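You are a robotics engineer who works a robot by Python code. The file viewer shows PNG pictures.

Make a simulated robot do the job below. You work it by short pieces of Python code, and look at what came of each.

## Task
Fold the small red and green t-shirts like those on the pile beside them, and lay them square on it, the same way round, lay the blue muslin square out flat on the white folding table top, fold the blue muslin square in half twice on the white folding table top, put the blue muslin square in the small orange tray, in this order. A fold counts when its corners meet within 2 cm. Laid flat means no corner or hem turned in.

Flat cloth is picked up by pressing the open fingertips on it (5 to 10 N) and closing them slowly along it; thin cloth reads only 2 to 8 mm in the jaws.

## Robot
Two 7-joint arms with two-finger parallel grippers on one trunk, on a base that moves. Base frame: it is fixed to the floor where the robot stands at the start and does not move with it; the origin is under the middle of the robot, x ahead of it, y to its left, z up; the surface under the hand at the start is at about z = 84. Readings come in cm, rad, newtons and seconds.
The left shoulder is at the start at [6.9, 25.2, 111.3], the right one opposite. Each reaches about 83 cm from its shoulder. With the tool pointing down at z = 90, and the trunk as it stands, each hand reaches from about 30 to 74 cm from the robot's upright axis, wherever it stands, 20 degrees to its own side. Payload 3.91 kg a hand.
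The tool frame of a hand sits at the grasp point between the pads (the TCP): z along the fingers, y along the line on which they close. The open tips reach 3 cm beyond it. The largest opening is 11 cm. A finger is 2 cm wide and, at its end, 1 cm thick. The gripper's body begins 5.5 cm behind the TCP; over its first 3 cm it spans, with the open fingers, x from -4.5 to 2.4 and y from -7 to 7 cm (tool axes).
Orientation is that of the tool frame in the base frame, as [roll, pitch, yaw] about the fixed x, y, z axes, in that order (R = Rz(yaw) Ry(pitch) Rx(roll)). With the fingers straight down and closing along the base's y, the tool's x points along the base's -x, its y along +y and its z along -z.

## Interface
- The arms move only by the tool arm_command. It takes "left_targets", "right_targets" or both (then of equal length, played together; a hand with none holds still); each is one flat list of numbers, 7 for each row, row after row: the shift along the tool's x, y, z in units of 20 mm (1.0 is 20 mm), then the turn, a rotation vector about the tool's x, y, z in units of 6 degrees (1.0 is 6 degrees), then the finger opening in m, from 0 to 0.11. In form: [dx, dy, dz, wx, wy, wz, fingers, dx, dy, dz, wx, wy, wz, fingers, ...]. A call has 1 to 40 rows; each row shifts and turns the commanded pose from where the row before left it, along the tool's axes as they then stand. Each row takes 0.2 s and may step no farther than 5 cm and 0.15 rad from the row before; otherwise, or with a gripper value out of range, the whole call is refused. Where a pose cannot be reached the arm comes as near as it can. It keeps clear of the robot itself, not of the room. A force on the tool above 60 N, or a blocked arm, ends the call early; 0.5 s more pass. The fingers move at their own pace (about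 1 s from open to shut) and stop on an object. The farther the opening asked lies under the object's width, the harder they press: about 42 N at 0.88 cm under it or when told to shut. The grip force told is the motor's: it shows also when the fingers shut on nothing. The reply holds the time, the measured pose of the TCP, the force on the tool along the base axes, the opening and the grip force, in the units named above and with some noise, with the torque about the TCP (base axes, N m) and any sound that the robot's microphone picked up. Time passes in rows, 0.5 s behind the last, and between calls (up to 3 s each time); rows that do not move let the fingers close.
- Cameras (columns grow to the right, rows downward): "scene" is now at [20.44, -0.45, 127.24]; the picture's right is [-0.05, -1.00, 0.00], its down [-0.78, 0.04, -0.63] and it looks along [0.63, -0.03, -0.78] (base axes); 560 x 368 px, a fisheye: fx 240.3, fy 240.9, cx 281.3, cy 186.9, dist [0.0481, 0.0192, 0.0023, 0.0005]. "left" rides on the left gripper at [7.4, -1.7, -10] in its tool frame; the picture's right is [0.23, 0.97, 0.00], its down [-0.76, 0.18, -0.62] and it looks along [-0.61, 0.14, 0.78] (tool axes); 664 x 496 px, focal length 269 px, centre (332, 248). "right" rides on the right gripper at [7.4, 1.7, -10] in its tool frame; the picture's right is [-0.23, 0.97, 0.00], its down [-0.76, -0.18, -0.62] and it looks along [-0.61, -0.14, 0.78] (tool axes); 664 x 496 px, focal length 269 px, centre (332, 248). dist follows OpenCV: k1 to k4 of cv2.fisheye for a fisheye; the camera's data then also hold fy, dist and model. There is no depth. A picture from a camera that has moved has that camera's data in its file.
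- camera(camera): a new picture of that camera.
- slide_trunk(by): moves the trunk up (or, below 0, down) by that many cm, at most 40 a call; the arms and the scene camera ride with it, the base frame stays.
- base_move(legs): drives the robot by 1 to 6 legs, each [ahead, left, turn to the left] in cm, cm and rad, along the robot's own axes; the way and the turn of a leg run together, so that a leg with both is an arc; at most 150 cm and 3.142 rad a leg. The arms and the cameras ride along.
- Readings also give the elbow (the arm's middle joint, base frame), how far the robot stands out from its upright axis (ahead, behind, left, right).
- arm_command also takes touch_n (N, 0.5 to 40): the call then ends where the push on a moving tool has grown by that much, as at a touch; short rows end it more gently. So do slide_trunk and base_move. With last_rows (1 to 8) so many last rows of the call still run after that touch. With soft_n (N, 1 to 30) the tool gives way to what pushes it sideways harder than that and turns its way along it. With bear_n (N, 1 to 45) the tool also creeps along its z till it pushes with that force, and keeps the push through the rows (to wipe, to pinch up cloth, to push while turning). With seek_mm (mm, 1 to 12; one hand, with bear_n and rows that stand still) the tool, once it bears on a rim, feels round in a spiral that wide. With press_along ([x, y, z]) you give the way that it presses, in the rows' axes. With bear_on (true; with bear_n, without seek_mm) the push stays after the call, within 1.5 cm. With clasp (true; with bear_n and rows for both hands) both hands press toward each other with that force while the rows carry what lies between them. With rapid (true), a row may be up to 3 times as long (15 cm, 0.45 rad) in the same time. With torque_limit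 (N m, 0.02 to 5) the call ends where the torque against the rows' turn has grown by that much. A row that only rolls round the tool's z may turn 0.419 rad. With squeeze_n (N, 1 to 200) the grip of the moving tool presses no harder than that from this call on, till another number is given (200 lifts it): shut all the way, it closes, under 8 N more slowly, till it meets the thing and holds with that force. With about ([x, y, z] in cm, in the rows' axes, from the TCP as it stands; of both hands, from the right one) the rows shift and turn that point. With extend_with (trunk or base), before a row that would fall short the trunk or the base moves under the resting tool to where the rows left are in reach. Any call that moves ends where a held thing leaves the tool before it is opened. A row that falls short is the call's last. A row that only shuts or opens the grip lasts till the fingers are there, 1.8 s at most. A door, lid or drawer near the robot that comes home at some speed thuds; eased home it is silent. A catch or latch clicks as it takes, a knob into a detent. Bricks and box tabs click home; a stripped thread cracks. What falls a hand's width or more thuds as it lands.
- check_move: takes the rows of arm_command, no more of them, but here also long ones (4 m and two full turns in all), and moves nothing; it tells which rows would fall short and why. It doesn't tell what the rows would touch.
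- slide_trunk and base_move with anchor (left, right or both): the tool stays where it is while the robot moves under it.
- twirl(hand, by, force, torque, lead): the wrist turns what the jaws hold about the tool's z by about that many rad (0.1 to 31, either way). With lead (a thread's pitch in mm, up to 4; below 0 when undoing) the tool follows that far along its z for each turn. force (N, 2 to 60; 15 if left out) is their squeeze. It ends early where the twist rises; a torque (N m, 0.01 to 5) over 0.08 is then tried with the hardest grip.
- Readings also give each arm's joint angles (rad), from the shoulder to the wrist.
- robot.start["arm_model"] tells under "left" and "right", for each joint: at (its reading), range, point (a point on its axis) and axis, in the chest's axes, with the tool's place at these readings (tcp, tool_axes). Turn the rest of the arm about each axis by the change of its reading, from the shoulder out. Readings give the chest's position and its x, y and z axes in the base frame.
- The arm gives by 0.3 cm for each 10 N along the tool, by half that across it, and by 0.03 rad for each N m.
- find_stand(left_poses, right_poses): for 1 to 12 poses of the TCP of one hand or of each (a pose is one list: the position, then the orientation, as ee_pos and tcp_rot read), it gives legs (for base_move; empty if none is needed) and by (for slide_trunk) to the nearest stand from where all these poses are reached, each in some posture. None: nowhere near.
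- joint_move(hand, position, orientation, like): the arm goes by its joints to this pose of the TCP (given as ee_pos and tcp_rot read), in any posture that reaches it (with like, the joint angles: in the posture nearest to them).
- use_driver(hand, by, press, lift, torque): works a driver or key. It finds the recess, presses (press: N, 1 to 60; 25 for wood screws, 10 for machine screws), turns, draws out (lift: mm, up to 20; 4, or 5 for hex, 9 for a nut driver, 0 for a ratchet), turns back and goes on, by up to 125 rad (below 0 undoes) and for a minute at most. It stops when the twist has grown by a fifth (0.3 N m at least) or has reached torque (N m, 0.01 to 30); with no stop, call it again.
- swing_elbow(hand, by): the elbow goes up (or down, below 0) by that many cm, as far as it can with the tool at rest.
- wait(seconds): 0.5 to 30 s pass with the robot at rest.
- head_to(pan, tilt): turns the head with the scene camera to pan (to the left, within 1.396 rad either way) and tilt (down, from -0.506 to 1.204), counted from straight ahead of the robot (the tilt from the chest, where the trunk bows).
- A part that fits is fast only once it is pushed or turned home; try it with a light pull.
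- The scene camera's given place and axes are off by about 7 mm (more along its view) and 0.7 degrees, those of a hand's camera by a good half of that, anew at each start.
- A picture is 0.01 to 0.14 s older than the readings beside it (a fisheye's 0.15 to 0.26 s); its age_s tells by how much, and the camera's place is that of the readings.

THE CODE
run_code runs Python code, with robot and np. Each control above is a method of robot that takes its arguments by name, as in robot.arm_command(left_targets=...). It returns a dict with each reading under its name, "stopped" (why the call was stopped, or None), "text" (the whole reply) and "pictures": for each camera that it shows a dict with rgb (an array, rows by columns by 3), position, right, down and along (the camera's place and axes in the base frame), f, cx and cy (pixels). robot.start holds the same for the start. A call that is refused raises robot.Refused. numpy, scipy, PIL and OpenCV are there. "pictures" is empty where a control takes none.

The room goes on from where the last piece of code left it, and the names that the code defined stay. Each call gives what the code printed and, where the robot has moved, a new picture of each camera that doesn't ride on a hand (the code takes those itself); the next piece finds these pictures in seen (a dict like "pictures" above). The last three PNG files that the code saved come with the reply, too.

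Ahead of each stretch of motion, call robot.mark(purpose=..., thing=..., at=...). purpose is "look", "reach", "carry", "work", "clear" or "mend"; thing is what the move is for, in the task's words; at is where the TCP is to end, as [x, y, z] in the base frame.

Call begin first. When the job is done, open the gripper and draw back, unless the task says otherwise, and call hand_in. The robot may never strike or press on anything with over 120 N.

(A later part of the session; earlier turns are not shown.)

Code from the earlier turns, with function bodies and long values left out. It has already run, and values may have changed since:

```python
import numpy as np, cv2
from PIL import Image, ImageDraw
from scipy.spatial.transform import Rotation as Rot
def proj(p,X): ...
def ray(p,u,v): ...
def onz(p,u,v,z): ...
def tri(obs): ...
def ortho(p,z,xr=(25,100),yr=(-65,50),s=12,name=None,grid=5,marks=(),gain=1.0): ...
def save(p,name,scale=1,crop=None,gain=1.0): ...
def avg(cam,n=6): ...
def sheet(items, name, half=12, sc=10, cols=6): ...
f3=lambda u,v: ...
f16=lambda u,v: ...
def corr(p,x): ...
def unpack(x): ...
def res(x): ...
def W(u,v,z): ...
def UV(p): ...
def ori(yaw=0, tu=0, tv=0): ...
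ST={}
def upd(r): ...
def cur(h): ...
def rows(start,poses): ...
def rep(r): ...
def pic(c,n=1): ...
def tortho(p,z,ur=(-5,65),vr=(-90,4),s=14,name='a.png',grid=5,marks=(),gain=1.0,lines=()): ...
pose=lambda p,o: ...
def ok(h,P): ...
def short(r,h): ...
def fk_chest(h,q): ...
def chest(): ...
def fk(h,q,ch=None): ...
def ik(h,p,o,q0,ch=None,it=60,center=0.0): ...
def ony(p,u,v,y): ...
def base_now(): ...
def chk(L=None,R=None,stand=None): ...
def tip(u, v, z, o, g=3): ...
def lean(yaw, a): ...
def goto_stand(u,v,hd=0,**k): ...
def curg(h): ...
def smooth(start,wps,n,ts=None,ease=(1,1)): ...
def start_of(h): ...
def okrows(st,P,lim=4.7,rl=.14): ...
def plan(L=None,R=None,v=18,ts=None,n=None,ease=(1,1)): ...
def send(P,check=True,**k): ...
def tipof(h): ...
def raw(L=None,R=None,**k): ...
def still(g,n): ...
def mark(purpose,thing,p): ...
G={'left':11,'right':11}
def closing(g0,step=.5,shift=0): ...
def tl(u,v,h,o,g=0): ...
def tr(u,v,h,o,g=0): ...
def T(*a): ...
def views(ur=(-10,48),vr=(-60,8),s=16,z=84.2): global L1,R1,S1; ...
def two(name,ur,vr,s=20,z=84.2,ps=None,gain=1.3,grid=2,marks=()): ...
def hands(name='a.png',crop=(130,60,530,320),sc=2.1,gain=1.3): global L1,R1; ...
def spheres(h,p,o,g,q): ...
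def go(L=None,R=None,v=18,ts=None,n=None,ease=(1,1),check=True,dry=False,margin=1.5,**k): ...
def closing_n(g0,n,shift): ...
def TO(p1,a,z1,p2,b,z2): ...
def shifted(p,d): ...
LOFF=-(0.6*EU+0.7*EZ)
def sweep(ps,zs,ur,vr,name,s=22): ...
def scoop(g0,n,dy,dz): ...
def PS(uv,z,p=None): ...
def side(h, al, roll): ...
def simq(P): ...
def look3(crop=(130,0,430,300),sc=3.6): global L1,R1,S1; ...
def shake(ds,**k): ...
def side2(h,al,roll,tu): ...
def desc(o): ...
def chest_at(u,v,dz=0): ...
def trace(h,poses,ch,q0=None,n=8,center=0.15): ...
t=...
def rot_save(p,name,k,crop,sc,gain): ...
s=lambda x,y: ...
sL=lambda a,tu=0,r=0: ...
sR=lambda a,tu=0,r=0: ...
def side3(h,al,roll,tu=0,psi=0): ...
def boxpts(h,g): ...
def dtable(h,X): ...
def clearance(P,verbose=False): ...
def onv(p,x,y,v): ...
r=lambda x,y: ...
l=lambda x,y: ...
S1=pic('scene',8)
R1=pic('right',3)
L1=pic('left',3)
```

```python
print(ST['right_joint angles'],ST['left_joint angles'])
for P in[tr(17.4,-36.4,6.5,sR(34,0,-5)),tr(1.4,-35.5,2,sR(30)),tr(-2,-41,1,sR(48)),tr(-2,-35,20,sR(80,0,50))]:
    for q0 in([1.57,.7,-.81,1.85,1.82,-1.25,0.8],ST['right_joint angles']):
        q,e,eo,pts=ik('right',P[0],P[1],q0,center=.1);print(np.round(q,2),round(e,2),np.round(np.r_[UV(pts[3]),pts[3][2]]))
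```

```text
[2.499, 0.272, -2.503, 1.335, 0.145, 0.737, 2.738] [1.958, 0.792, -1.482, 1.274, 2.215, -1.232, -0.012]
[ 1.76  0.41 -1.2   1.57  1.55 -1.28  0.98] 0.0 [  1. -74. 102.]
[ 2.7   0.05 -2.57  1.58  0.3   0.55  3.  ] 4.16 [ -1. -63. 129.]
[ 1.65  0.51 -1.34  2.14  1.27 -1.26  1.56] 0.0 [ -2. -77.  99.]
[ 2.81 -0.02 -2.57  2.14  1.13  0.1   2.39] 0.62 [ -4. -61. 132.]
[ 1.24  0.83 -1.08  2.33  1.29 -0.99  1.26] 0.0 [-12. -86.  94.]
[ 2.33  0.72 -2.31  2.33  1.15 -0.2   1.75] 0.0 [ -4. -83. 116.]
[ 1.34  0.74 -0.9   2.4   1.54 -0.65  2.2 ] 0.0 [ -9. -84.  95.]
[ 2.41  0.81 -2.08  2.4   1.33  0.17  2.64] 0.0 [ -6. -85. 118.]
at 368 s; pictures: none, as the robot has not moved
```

```python
mark('reach','red t-shirt',tr(16.3,-35.5,2.5,sR(30),0))
r=upd(robot.swing_elbow(hand='right',by=-16));rep(r);print(ST['right_joint angles'])
mark('work','red t-shirt, slide fold over the table edge',tl(2,-24,2,sL(30),0))
go(L=[tl(18,-22.6,6.5,sL(34,0,-5),.5),tl(16.9,-23.6,2.5,sL(30),0)],R=[tr(17.4,-36.4,6.5,sR(34,0,-5),.5),tr(16.3,-35.5,2.5,sR(30),0)],ts=[1.5,2.3])
w=np.array([.4,.8,1.1,1.2,1.2,1.2,1.1,.8,.4]);w=w/w.sum()*14.9/2
rw=still(0,4)+[[x,0,0,0,0,0,0] for x in w];fl=[float(x) for r_ in rw for x in r_]
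t=robot.check_move(left_targets=fl,right_targets=fl)['text'];print(t)
if t=='every row is in reach': raw(L=rw,R=rw,bear_n=2.5)
views((-10,26),(-48,-12),24,86)
```

```text
t=369.7 stop=None
 l pos [54.73 24.41 94.18] uv [ 23.98 -15.9 ] F [ 0.6 -0.7 -0.4] open 2.55 grip 0 elbow [ 24.49  47.11 108.52]
 r pos [56.11 -2.58 93.49] uv [ 23.44 -42.92] F [-0.1 -0.7 -0.3] open 2.52 grip 0 elbow [ 35.8  -34.82 118.8 ]
 base [-4.16, -1.79, 0.073] chest [0.77, -1.49, 112.15]
[2.377, 0.391, -2.241, 1.335, -0.26, 0.745, 2.997]
fingers to table min 2.10 end [2.1 2.1]
clear min 8.6 at row 5/5, end 8.6; body over table 6.5
NOT SENT: right hand would fall short: row 3, 4 (row 3: joint 3, 7 at its end (1 is at the shoulder); short by 1.2 cm and 0.105 rad; another posture of the arm reaches the last pose; with extend_with the robot looks for a place from which the rows are in reach)
Traceback (most recent call last):
  File "code128", line 4, in <module>
    go(L=[tl(18,-22.6,6.5,sL(34,0,-5),.5),tl(16.9,-23.6,2.5,sL(30),0)],R=[tr(17.4,-36.4,6.5,sR(34,0,-5),.5),tr(16.3,-35.5,2.5,sR(30),0)],ts=[1.5,2.3])
    ~~^^^^^^^^^^^^^^^^^^^^^^^^^^^^^^^^^^^^^^^^^^^^^^^^^^^^^^^^^^^^^^^^^^^^^^^^^^^^^^^^^^^^^^^^^^^^^^^^^^^^^^^^^^^^^^^^^^^^^^^^^^^^^^^^^^^^^^^^^^^^^^^^
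Exception: reach
at 370 s; pictures: scene
```

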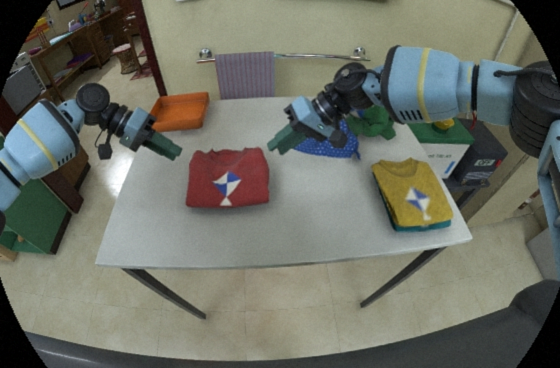

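```python
def jsim(h,P,qs,n=12):
    q0=np.array(ST[h+'_joint angles']);q1,e,eo,_=ik(h,P[0],P[1],qs,center=.1);oh='left' if h=='right' else 'right'
    So=spheres(oh,*start_of(oh),np.array(ST[oh+'_joint angles']))
    for t in np.linspace(0,1,n+1):
        q=q0+(q1-q0)*t;p,M,pts,_=fk(h,q);o=Rot.from_matrix(M);S=spheres(h,p,o,G[h],q)
        D=np.linalg.norm(S[:,None,:3]-So[None,:,:3],axis=2)-S[:,None,3]-So[None,:,3];tp=p+3*M[:,2]
        print('%.2f tip %s low %.1f clear %.1f'%(t,np.round(np.r_[UV(tp),tp[2]-83.8],1),(S[:,2]-S[:,3]).min()-83.8,D.min()))
    return q1
PJ=tr(18,-38,10,sR(36,0,-5),2.5)
q1=jsim('right',PJ,[1.76,.41,-1.2,1.57,1.55,-1.28,.98]);print(q1)
```

```text
0.00 tip [ 23.4 -40.8   7.5] low 5.6 clear 19.0
0.08 tip [ 25.3 -36.5  10.7] low 8.4 clear 15.2
0.17 tip [ 27.4 -33.8  13.8] low 11.3 clear 13.7
0.25 tip [ 29.8 -32.5  16.3] low 12.7 clear 14.2
0.33 tip [ 31.9 -32.5  17.8] low 13.5 clear 15.2
0.42 tip [ 33.6 -33.2  18.2] low 13.9 clear 16.4
0.50 tip [ 34.5 -34.3  17.4] low 13.7 clear 17.6
0.58 tip [ 34.4 -35.4  15.9] low 13.3 clear 17.9
0.67 tip [ 33.1 -36.2  13.9] low 11.6 clear 17.4
0.75 tip [ 30.6 -36.8  11.9] low 9.8 clear 16.3
0.83 tip [ 27.1 -37.1  10.4] low 8.6 clear 15.4
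0.92 tip [ 22.8 -37.4   9.7] low 8.0 clear 15.2
1.00 tip [ 18. -38.  10.] low 8.3 clear 16.6
[ 1.81  0.45 -1.18  1.57  1.64 -1.29  0.95]
at 370 s; pictures: none, as the robot has not moved
```

```python
def jmove(h,P,like):
    r=upd(robot.joint_move(hand=h,position=[float(x) for x in P[0]],orientation=[float(x) for x in P[1].as_euler('xyz')],like=[float(x) for x in like]));rep(r);print(ST[h+'_joint angles']);return r
mark('reach','red t-shirt',PJ)
jmove('right',PJ,q1)
mark('work','red t-shirt, slide fold over the table edge',tl(2,-24,2,sL(30),0))
go(L=[tl(18,-22.6,6.5,sL(34,0,-5),.5),tl(16.9,-23.6,2.5,sL(30),0)],R=[tr(16.9,-36.4,6.5,sR(32,0,-2),.5),tr(16.3,-35.5,2.5,sR(30),0)],ts=[1.5,2.3])
w=np.array([.4,.8,1.1,1.2,1.2,1.2,1.1,.8,.4]);w=w/w.sum()*14.9/2
rw=still(0,4)+[[x,0,0,0,0,0,0] for x in w];fl=[float(x) for r_ in rw for x in r_]
t=robot.check_move(left_targets=fl,right_targets=fl)['text'];print(t)
if t=='every row is in reach': raw(L=rw,R=rw,bear_n=2.5)
views((-10,26),(-48,-12),24,86)
```

```text
t=373.4 stop=None
 l pos [54.74 24.4  94.18] uv [ 23.99 -15.91] F [ 0.5 -0.9 -0.5] open 2.55 grip 0 elbow [ 24.49  47.11 108.52]
 r pos [50.43  0.13 96.25] uv [ 17.97 -39.82] F [-0.1 -0.5 -0.3] open 2.52 grip 0 elbow [ 35.41 -36.2  103.41]
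 base [-4.16, -1.79, 0.073] chest [0.79, -1.5, 112.11]
[1.785, 0.445, -1.138, 1.574, 1.618, -1.321, 0.948]
fingers to table min 2.10 end [2.1 2.1]
clear min 8.6 at row 5/5, end 8.6; body over table 6.5
t=374.9 stop=None
 l pos [48.15 17.67 89.62] uv [ 16.94 -22.16] F [ 0.4 -0.5  0.2] open 0.00 grip 32 elbow [ 24.4   47.28 110.4 ]
 r pos [48.56  2.91 88.78] uv [ 16.3  -36.91] F [-0.4 -0.7 -0.1] open 0.00 grip 33 elbow [ 35.2  -33.71 100.89]
 base [-4.16, -1.79, 0.073] chest [0.75, -1.5, 112.21]
 rows 5
every row is in reach
t=378.0 stop=None
 l pos [33.34 15.95 88.54] uv [  2.05 -22.82] F [ 1.2 -0.2  1.6] open 0.00 grip 32 elbow [ 18.1   52.29 109.79]
 r pos [33.75  2.35 88.07] uv [  1.49 -36.42] F [ 0.2 -0.9  0.9] open 0.00 grip 32 elbow [ 33.   -37.21  97.9 ]
 base [-4.16, -1.79, 0.073] chest [0.75, -1.5, 112.21]
 tips [  2.05 -24.33  85.95] [  1.5  -34.93  85.47]
at 378 s; pictures: scene, d.png, a.png
```

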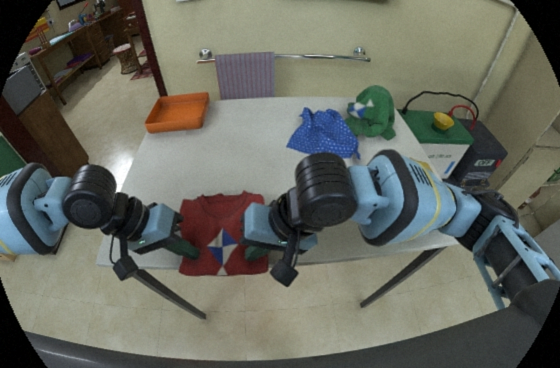

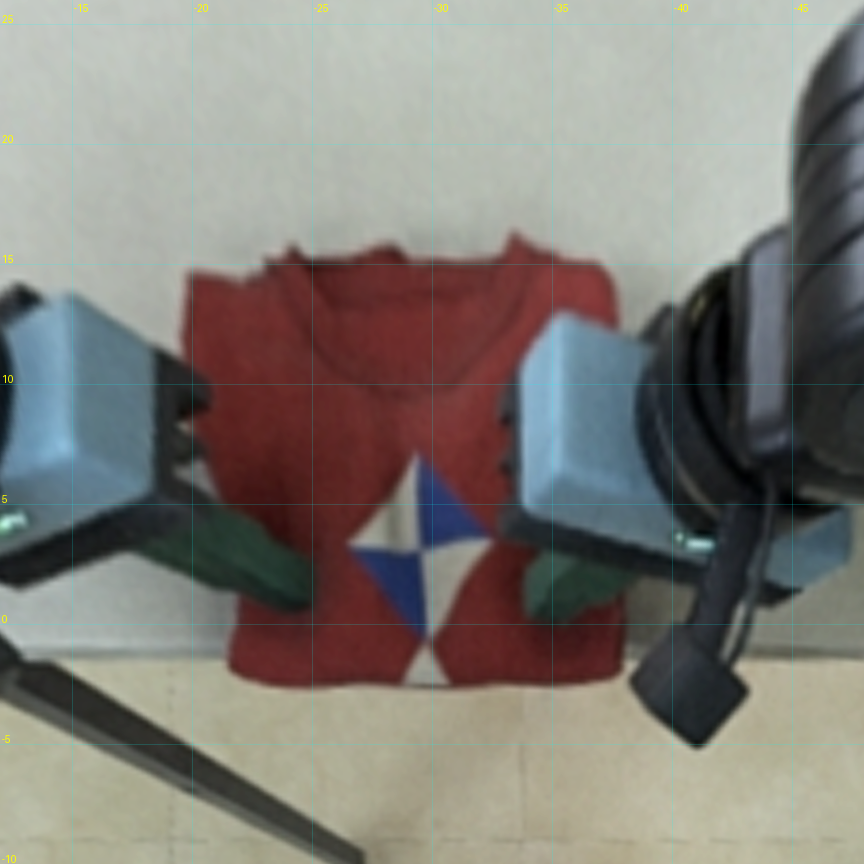

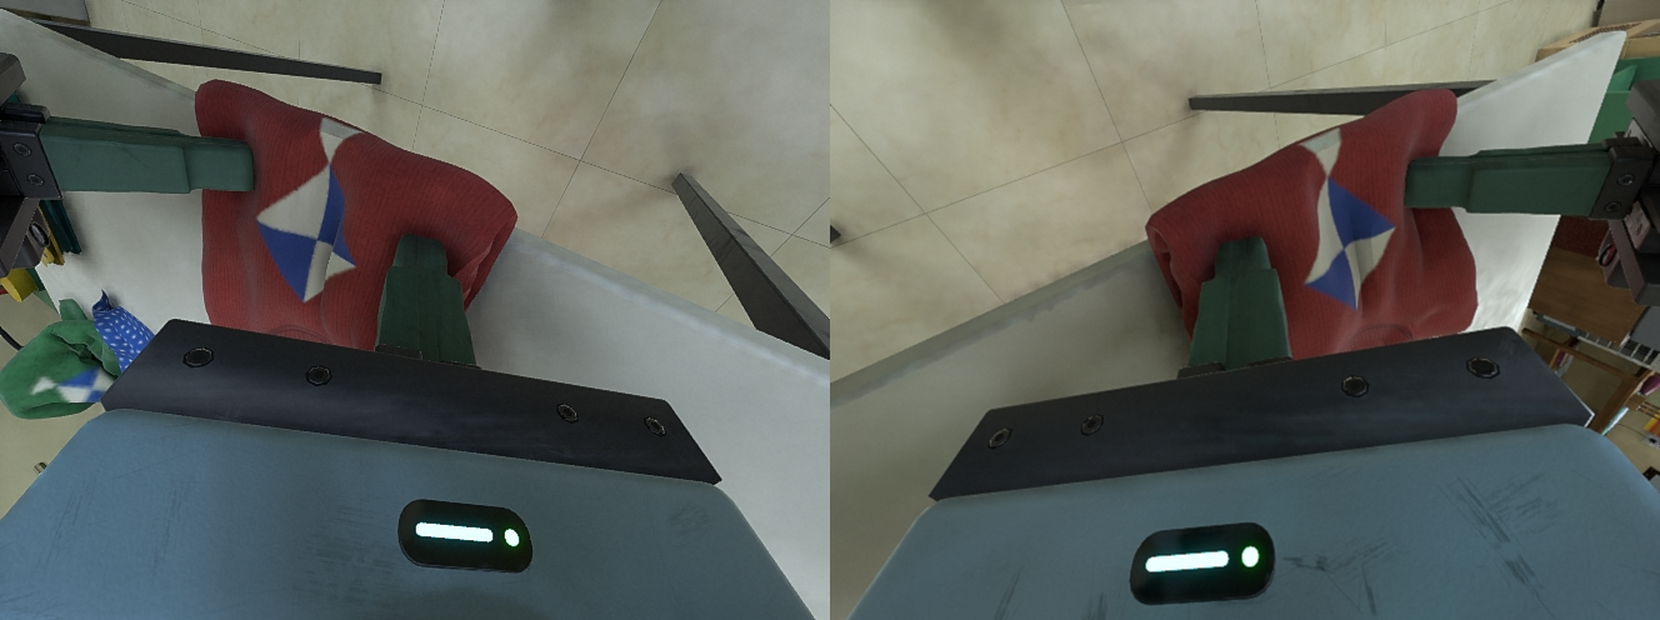

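```python
cL=side3('left',48,0,0,4);cR=side3('right',48,0,0,4)
mark('reach','red t-shirt fold corners',tl(-1.5,-24.6,0.9,cL,0))
go(L=[tl(1.25,-24.3,1.45,sL(30),0),tl(1.2,-23.2,4.4,sL(33),1),tl(-0.8,-19.8,4.2,side3('left',44,0,0,2),5),tl(-1.9,-19.2,1.6,cL,7)],
   R=[tr(0.7,-34.9,1.65,sR(30),0),tr(0.7,-36,4.4,sR(33),1),tr(-1.2,-39.6,4.2,side3('right',44,0,0,2),5),tr(-2.2,-40.2,1.6,cR,7)],ts=[.8,1.6,2.8,3.8],n=13)
views((-10,26),(-48,-12),24,85.5)
print([np.round(UV(onz(L1,x,y,84.4)),2) for x,y in[(560,200)]])
```

```text
fingers to table min 0.99 end [1.37 1.32]
clear min 7.3 at row 2/13, end 14.3; body over table 2.2
t=381.3 stop=None
 l pos [28.8  21.54 88.08] uv [ -2.09 -16.92] F [ 0.7 -0.9 -0.1] open 7.05 grip 0 elbow [  6.03  56.7  109.02]
 r pos [30.24 -3.91 87.4 ] uv [ -2.46 -42.41] F [-0.3 -0.8 -0.1] open 7.08 grip 0 elbow [ 24.3  -47.9   95.21]
 base [-4.16, -1.79, 0.073] chest [0.75, -1.5, 112.21]
 rows 13
[array([ -7.3 , -11.19])]
at 381 s; pictures: scene, d.png, a.png
```

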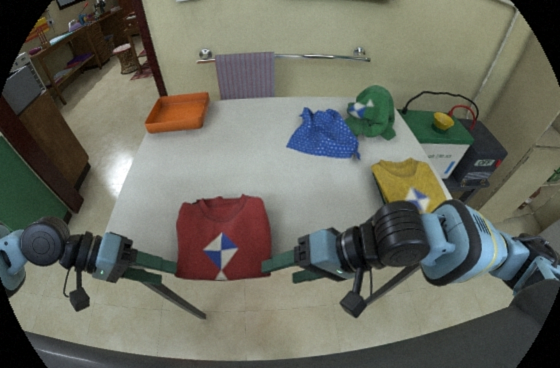

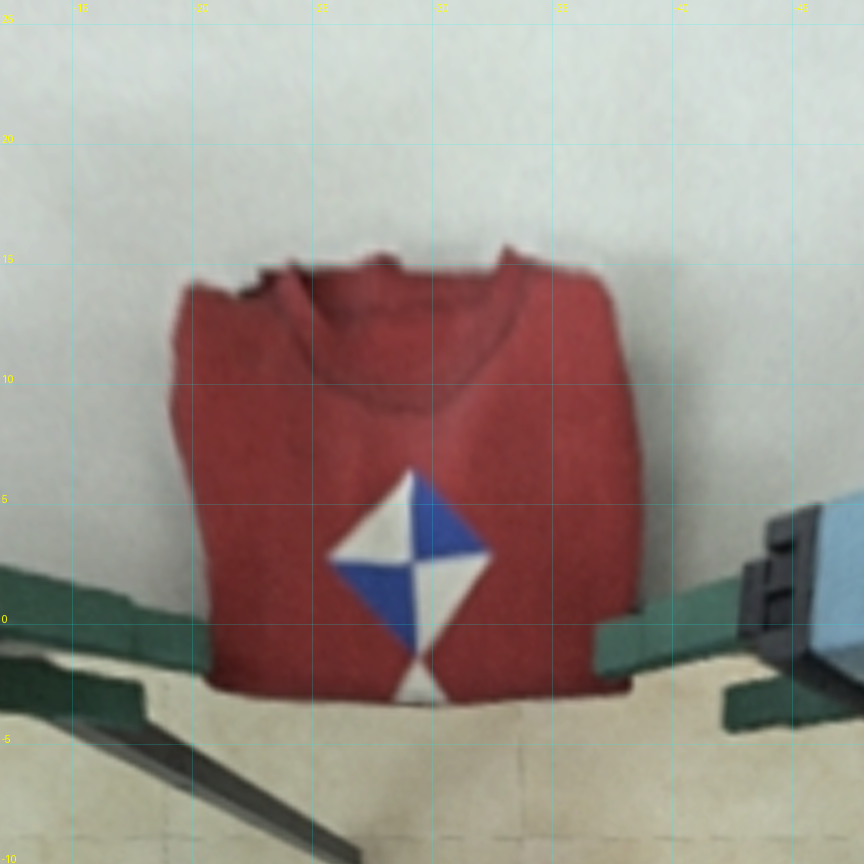

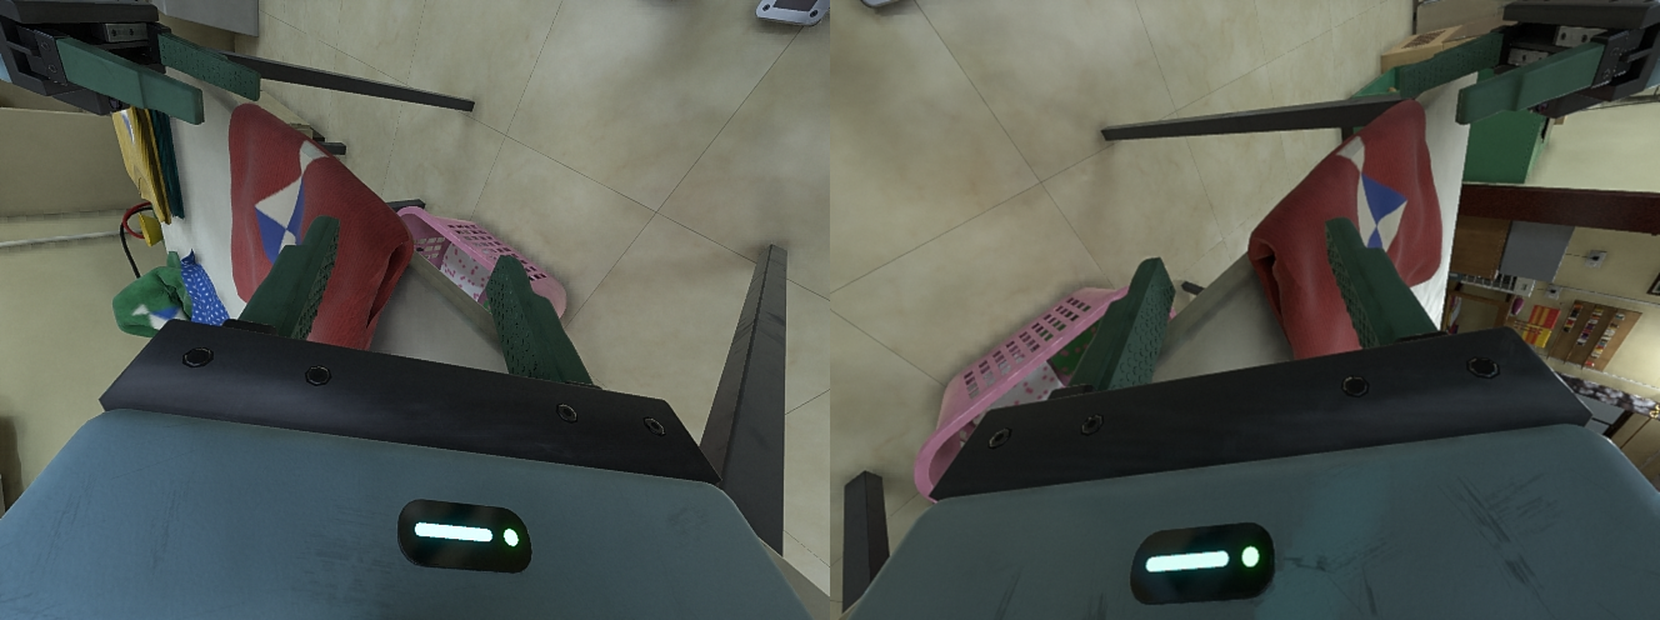

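```python
R1=pic('right',3);L1=pic('left',3)
def drawpts(p,pts,name,crop,sc,gain=1.6):
    a=np.clip(p['rgb']*float(gain),0,255).astype(np.uint8);im=Image.fromarray(a).crop(crop);im=im.resize((int(im.width*sc),int(im.height*sc)),Image.LANCZOS);D=ImageDraw.Draw(im)
    for X,c in pts:
        q=(proj(p,X)+.5-np.array(crop[:2]))*sc;D.ellipse([q[0]-2.5,q[1]-2.5,q[0]+2.5,q[1]+2.5],fill=c)
    im.save(name)
pl=[(W(.3,v,84.4),'yellow') for v in np.arange(-15,-26,-1)]+[(W(u,-21.3,85.6),'cyan') for u in(0,-1,-2,-3)]
pr=[(W(-.05,v,83.7),'yellow') for v in np.arange(-34,-45,-1)]+[(W(u,-38.1,84.9),'cyan') for u in(0,-1,-2,-3)]
drawpts(L1,pl,'a.png',(240,120,460,300),4.5);drawpts(R1,pr,'b.png',(220,120,440,300),4.5)
```

```text
at 381 s; pictures: a.png, b.png
```

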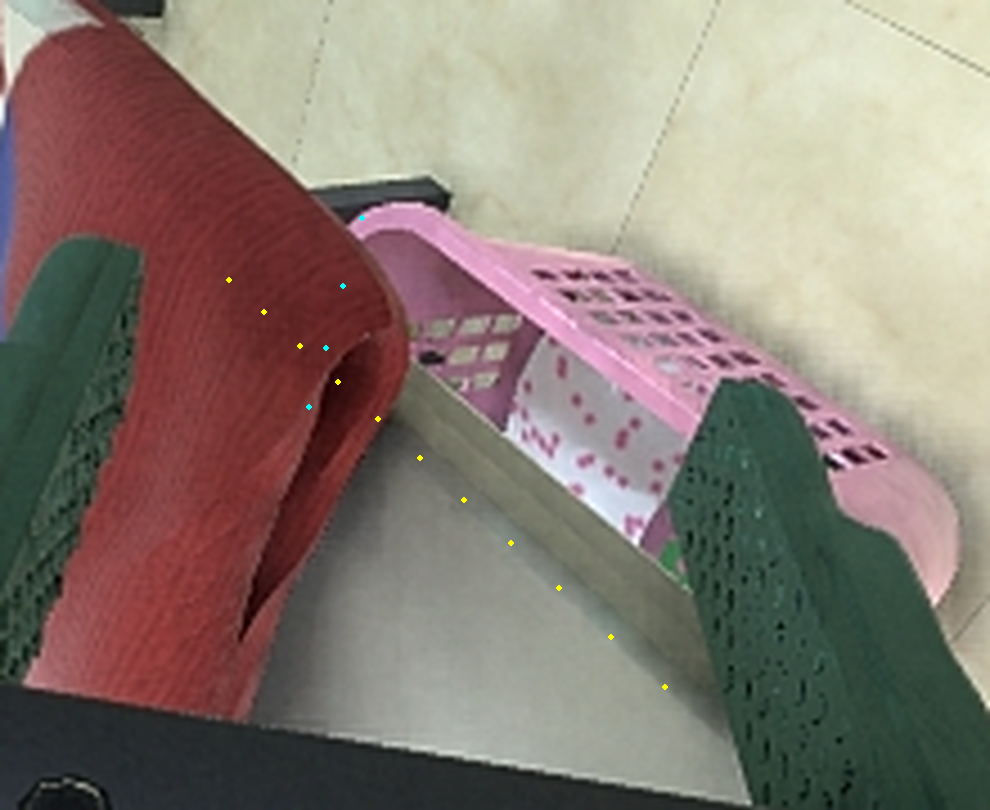

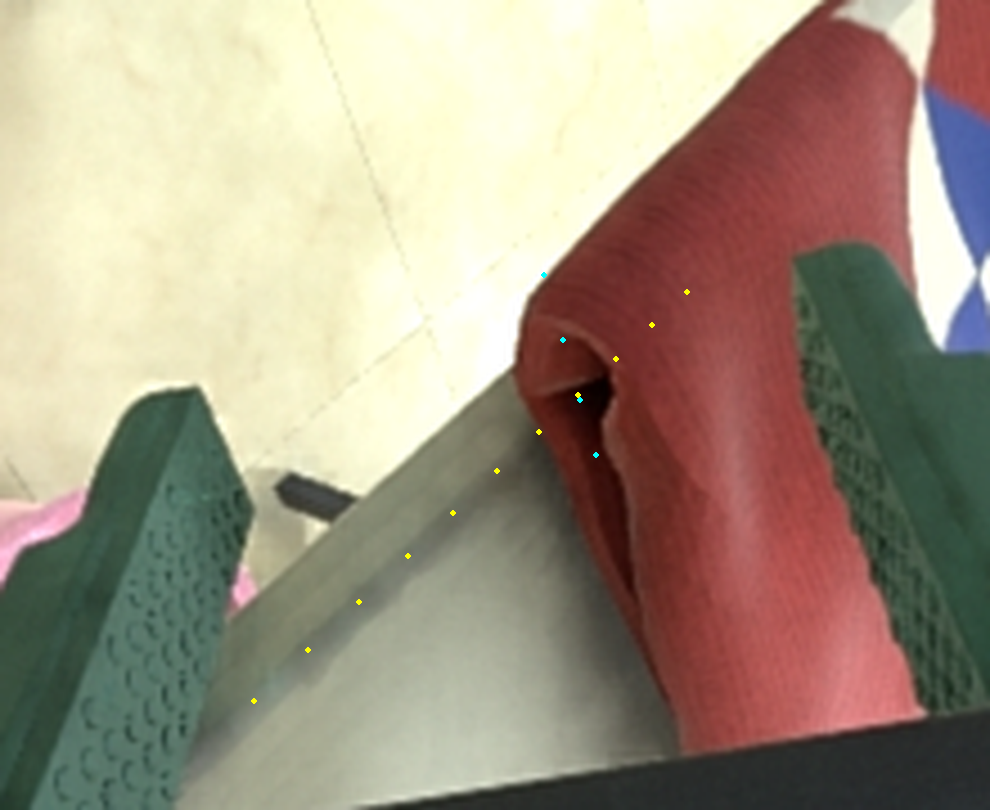

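```python
go(L=[tl(-1.45,-22,1.2,cL,7),tl(-1.25,-24.3,1.1,cL,6.6),tl(-1.25,-24.4,0.9,cL,3.2),tl(-1.25,-24.4,0.8,cL,0)],
   R=[tr(-1.75,-37.4,1.2,cR,7),tr(-1.55,-35.0,1.1,cR,6.6),tr(-1.55,-34.9,0.9,cR,3.2),tr(-1.55,-34.9,0.8,cR,0)],ts=[1,2,3.3,4.6],n=11,margin=1)
raw(L=still(0,2),R=still(0,2))
views((-10,26),(-48,-12),24,85.5)
```

```text
fingers to table min 0.56 end [0.62 0.57]
clear min 4.4 at row 5/11, end 8.5; body over table 1.4
t=399.3 stop=None
 l pos [29.9  16.31 87.29] uv [ -1.36 -22.22] F [ 1.1 -1.2  0.5] open 0.72 grip 21 elbow [ 11.5   55.2  107.89]
 r pos [30.66  1.44 86.62] uv [ -1.66 -37.11] F [-0.3 -0.5  1. ] open 0.70 grip 20 elbow [ 27.21 -42.7   93.1 ]
 base [-4.16, -1.79, 0.073] chest [0.75, -1.49, 112.2]
 rows 11
t=399.8 stop=None
 l pos [29.9  16.31 87.29] uv [ -1.36 -22.22] F [ 1.  -1.1  0.5] open 0.72 grip 21 elbow [ 11.5   55.2  107.89]
 r pos [30.66  1.44 86.62] uv [ -1.66 -37.11] F [-0.4 -0.6  1.3] open 0.70 grip 20 elbow [ 27.21 -42.7   93.1 ]
 base [-4.16, -1.79, 0.073] chest [0.75, -1.49, 112.2]
 tips [ -1.19 -24.45  85.29] [ -1.51 -34.88  84.61]
at 400 s; pictures: scene, d.png, a.png
```

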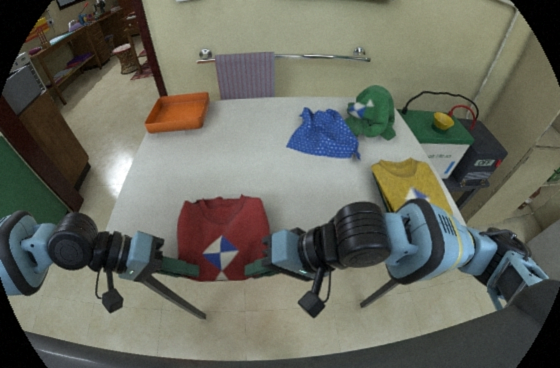

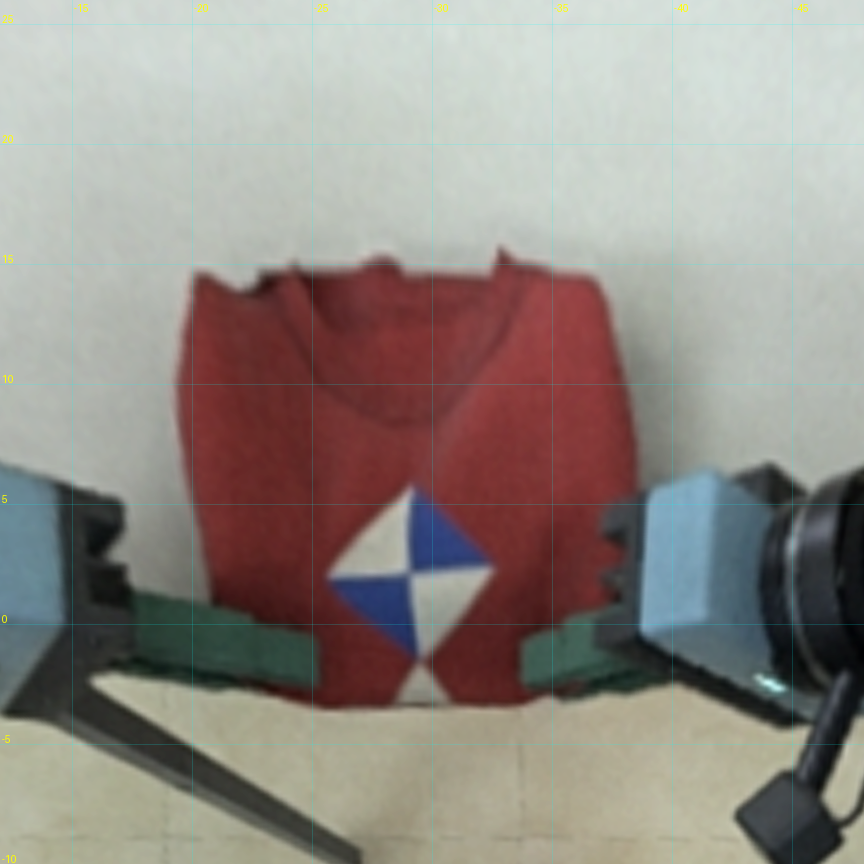

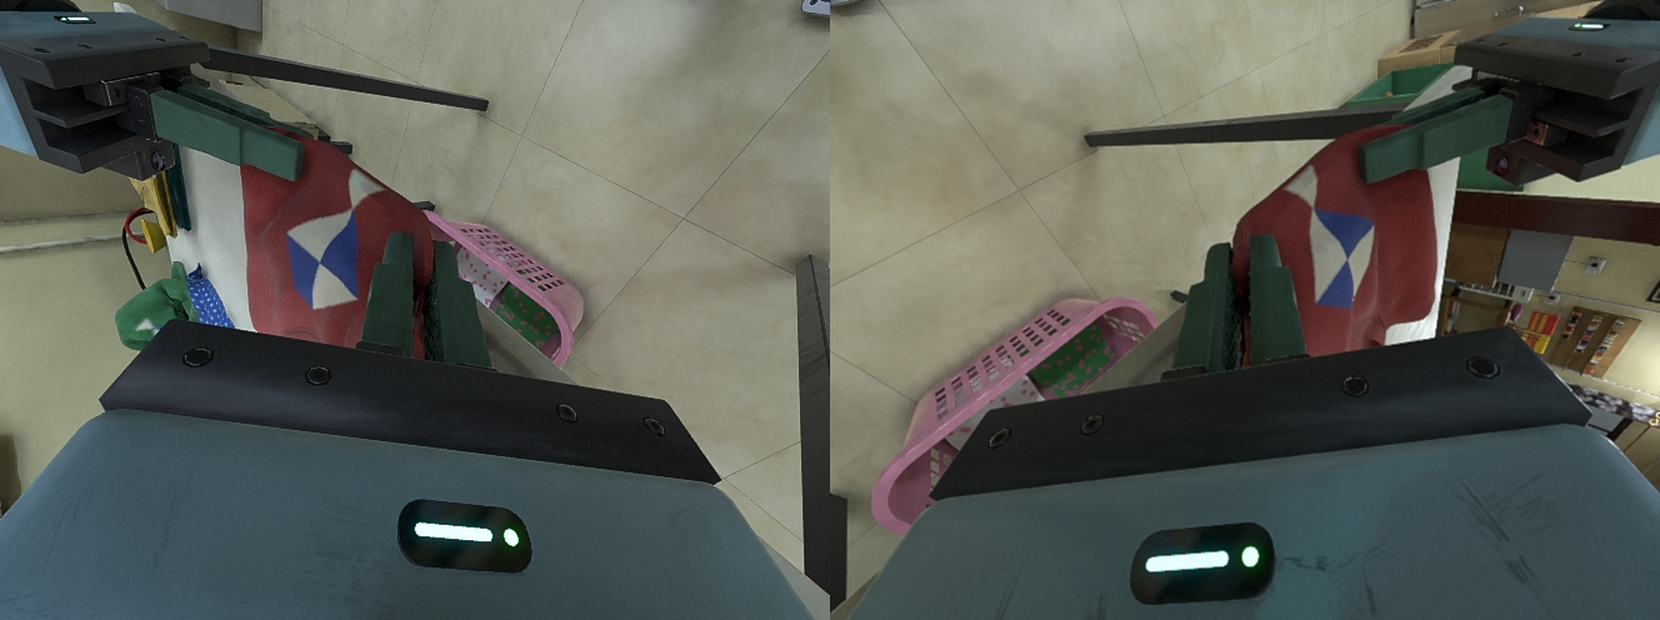

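```python
mark('carry','red t-shirt to the pile',tl(5.5,-67,5.3,sL(65),0))
go(L=[tl(-1.1,-24.4,4,side3('left',56,6,0,2)),tl(1.8,-24.3,11,sL(70,0,20)),tl(7,-24.3,18,sL(80,0,32)),tl(12.4,-24.3,23,sL(84,0,35))],
   R=[tr(-1.5,-34.9,4,side3('right',56,6,0,2)),tr(1.3,-34.9,11,sR(70,0,20)),tr(6.5,-34.9,18,sR(80,0,32)),tr(11.9,-34.9,23,sR(84,0,35))],v=15)
views((-10,40),(-50,-10),16,92)
print(ST['left_joint angles'],ST['right_joint angles'])
```

```text
fingers to table min 1.18 end [21.56 21.56]
clear min 8.5 at row 1/11, end 9.9; body over table 1.8
t=402.6 stop=None
 l pos [ 43.56  18.18 107.83] uv [ 12.4  -21.32] F [ 0.7 -1.7 -0.5] open 0.70 grip 20 elbow [ 16.1   52.7  104.49]
 r pos [ 44.31   1.61 107.01] uv [ 11.97 -37.91] F [-0.4 -0.5 -0.6] open 0.68 grip 19 elbow [ 30.3  -40.39  95.5 ]
 base [-4.16, -1.79, 0.073] chest [0.77, -1.51, 112.13]
 rows 11
[1.627, 1.059, -1.033, 1.843, 2.677, -0.904, 0.944] [1.443, 0.555, -0.803, 1.888, 1.953, -0.806, 1.484]
at 403 s; pictures: scene, d.png, a.png
```

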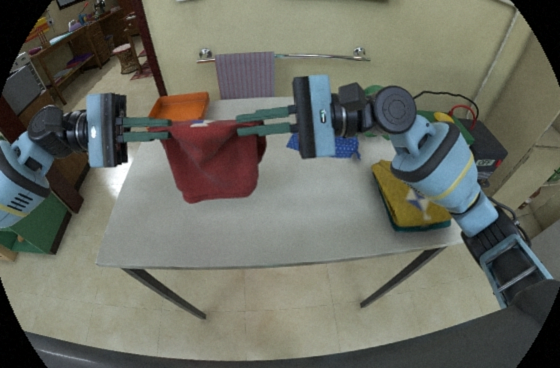

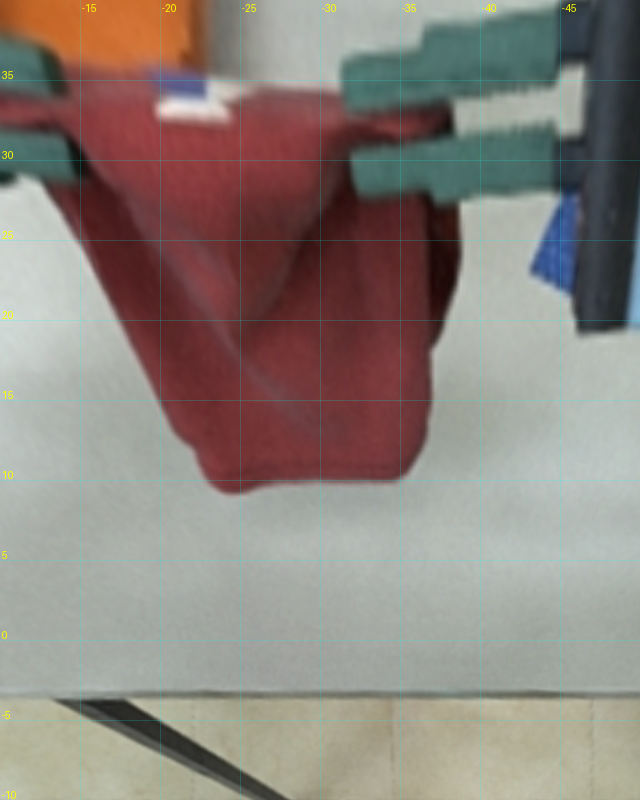

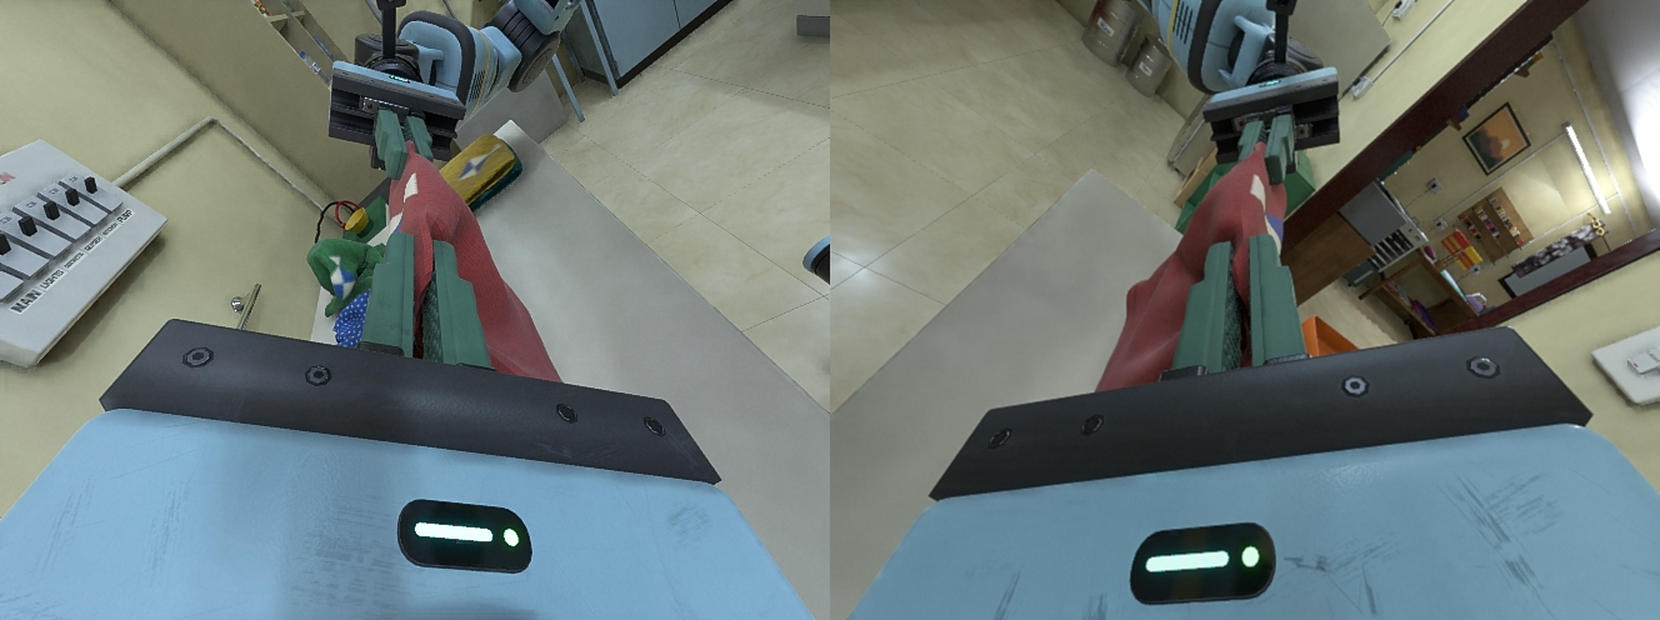

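```python
goto_stand(-36.6,-69)
a=tipof('left');b=tipof('right');print(a,b)
views((-6,40),(-92,-48),20,87.2)
```

```text
t=407.8 stop=None
 l pos [ 45.75 -12.46 107.79] uv [ 12.41 -52.04] F [ 1.  -2.  -0.4] open 0.70 grip 19 elbow [ 18.38  22.29 104.51]
 r pos [ 46.4  -29.06 106.96] uv [ 11.88 -68.65] F [ 0.1 -0.8 -0.6] open 0.68 grip 19 elbow [ 32.19 -70.79  95.51]
 base [-2.43, -31.86, 0.063] chest [2.86, -31.88, 112.15]
stand [-37.03 -67.97] -0.4603658906758141
[ 12.4  -55.02 107.47] [ 11.89 -65.66 106.65]
at 409 s; pictures: scene, d.png, a.png
```

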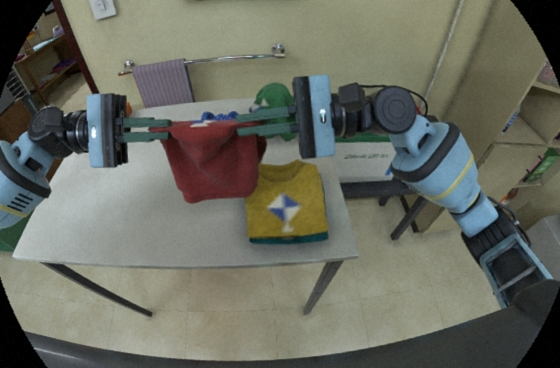

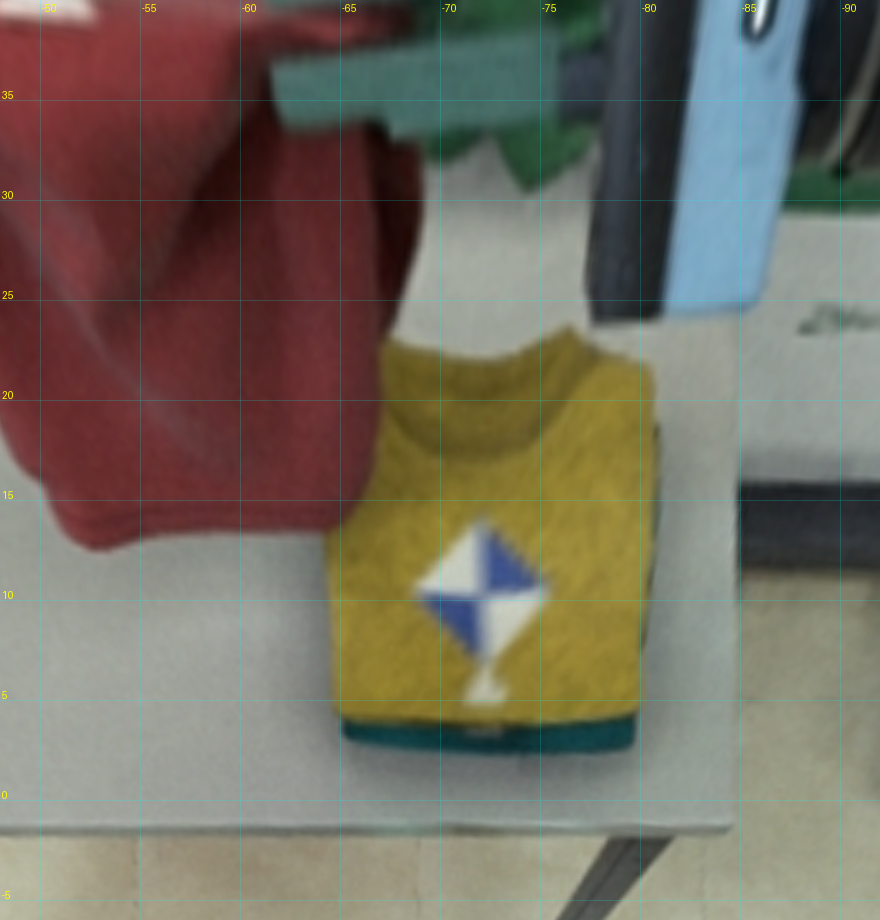

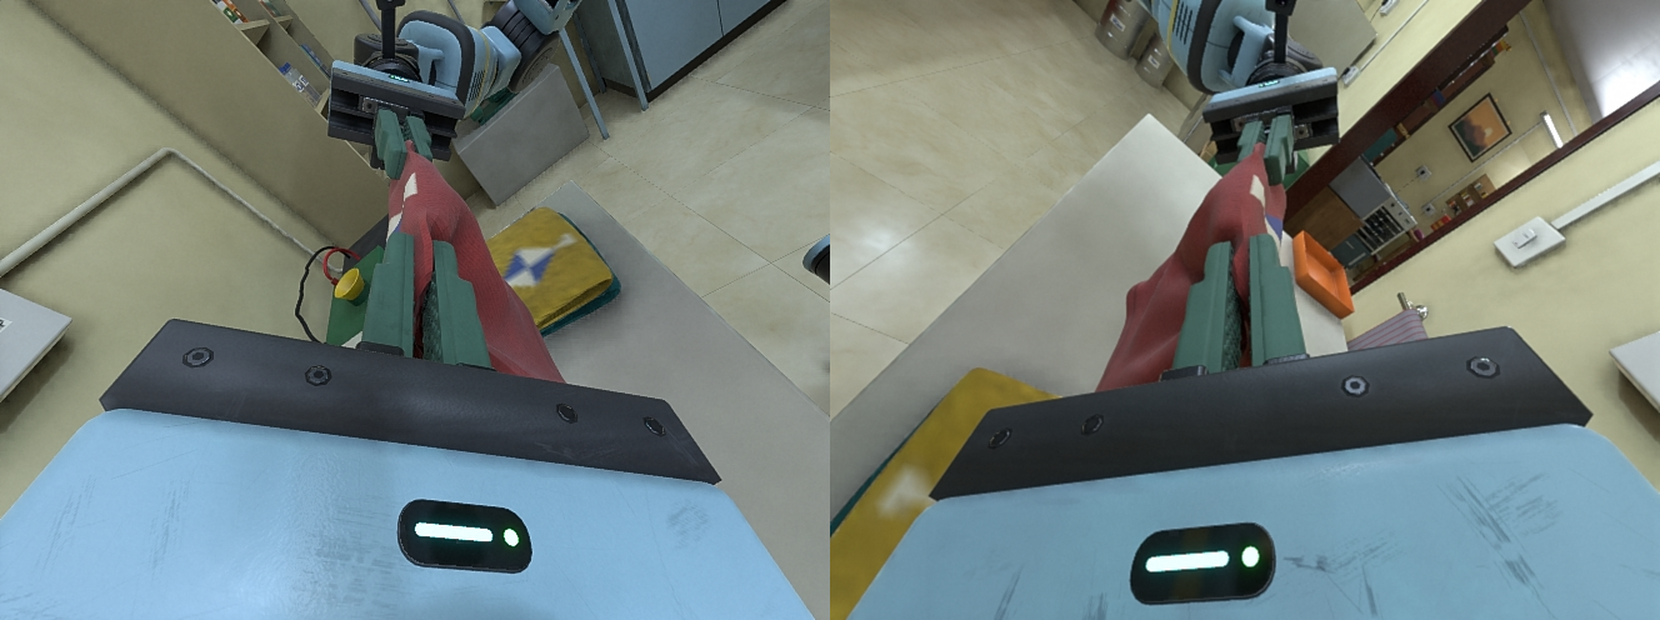

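```python
go(L=[tl(21,-63.5,23.2,sL(84,0,55)),tl(26.3,-67.3,22,sL(84,0,62))],R=[tr(20.5,-74.1,23.2,sR(84,0,55)),tr(25.8,-77.9,22,sR(84,0,62))],v=13)
views((-6,40),(-92,-48),20,87.2)
S1=pic('scene',8);save(S1,'c.png',7,(215,75,365,250),1.3)
```

```text
fingers to table min 20.74 end [20.74 20.74]
clear min 9.9 at row 4/10, end 9.9; body over table 14.5
t=411.6 stop=None
 l pos [ 60.49 -23.59 106.75] uv [ 26.32 -64.19] F [ 0.8 -1.5 -0.4] open 0.70 grip 19 elbow [ 31.69   8.4  103.09]
 r pos [ 61.16 -40.11 106.2 ] uv [ 25.82 -80.72] F [-0.4 -0.7 -0.8] open 0.68 grip 18 elbow [ 34.9  -69.4   99.61]
 base [-2.44, -31.82, 0.063] chest [2.83, -31.74, 112.21]
 rows 10
at 413 s; pictures: scene, d.png, a.png, c.png
```

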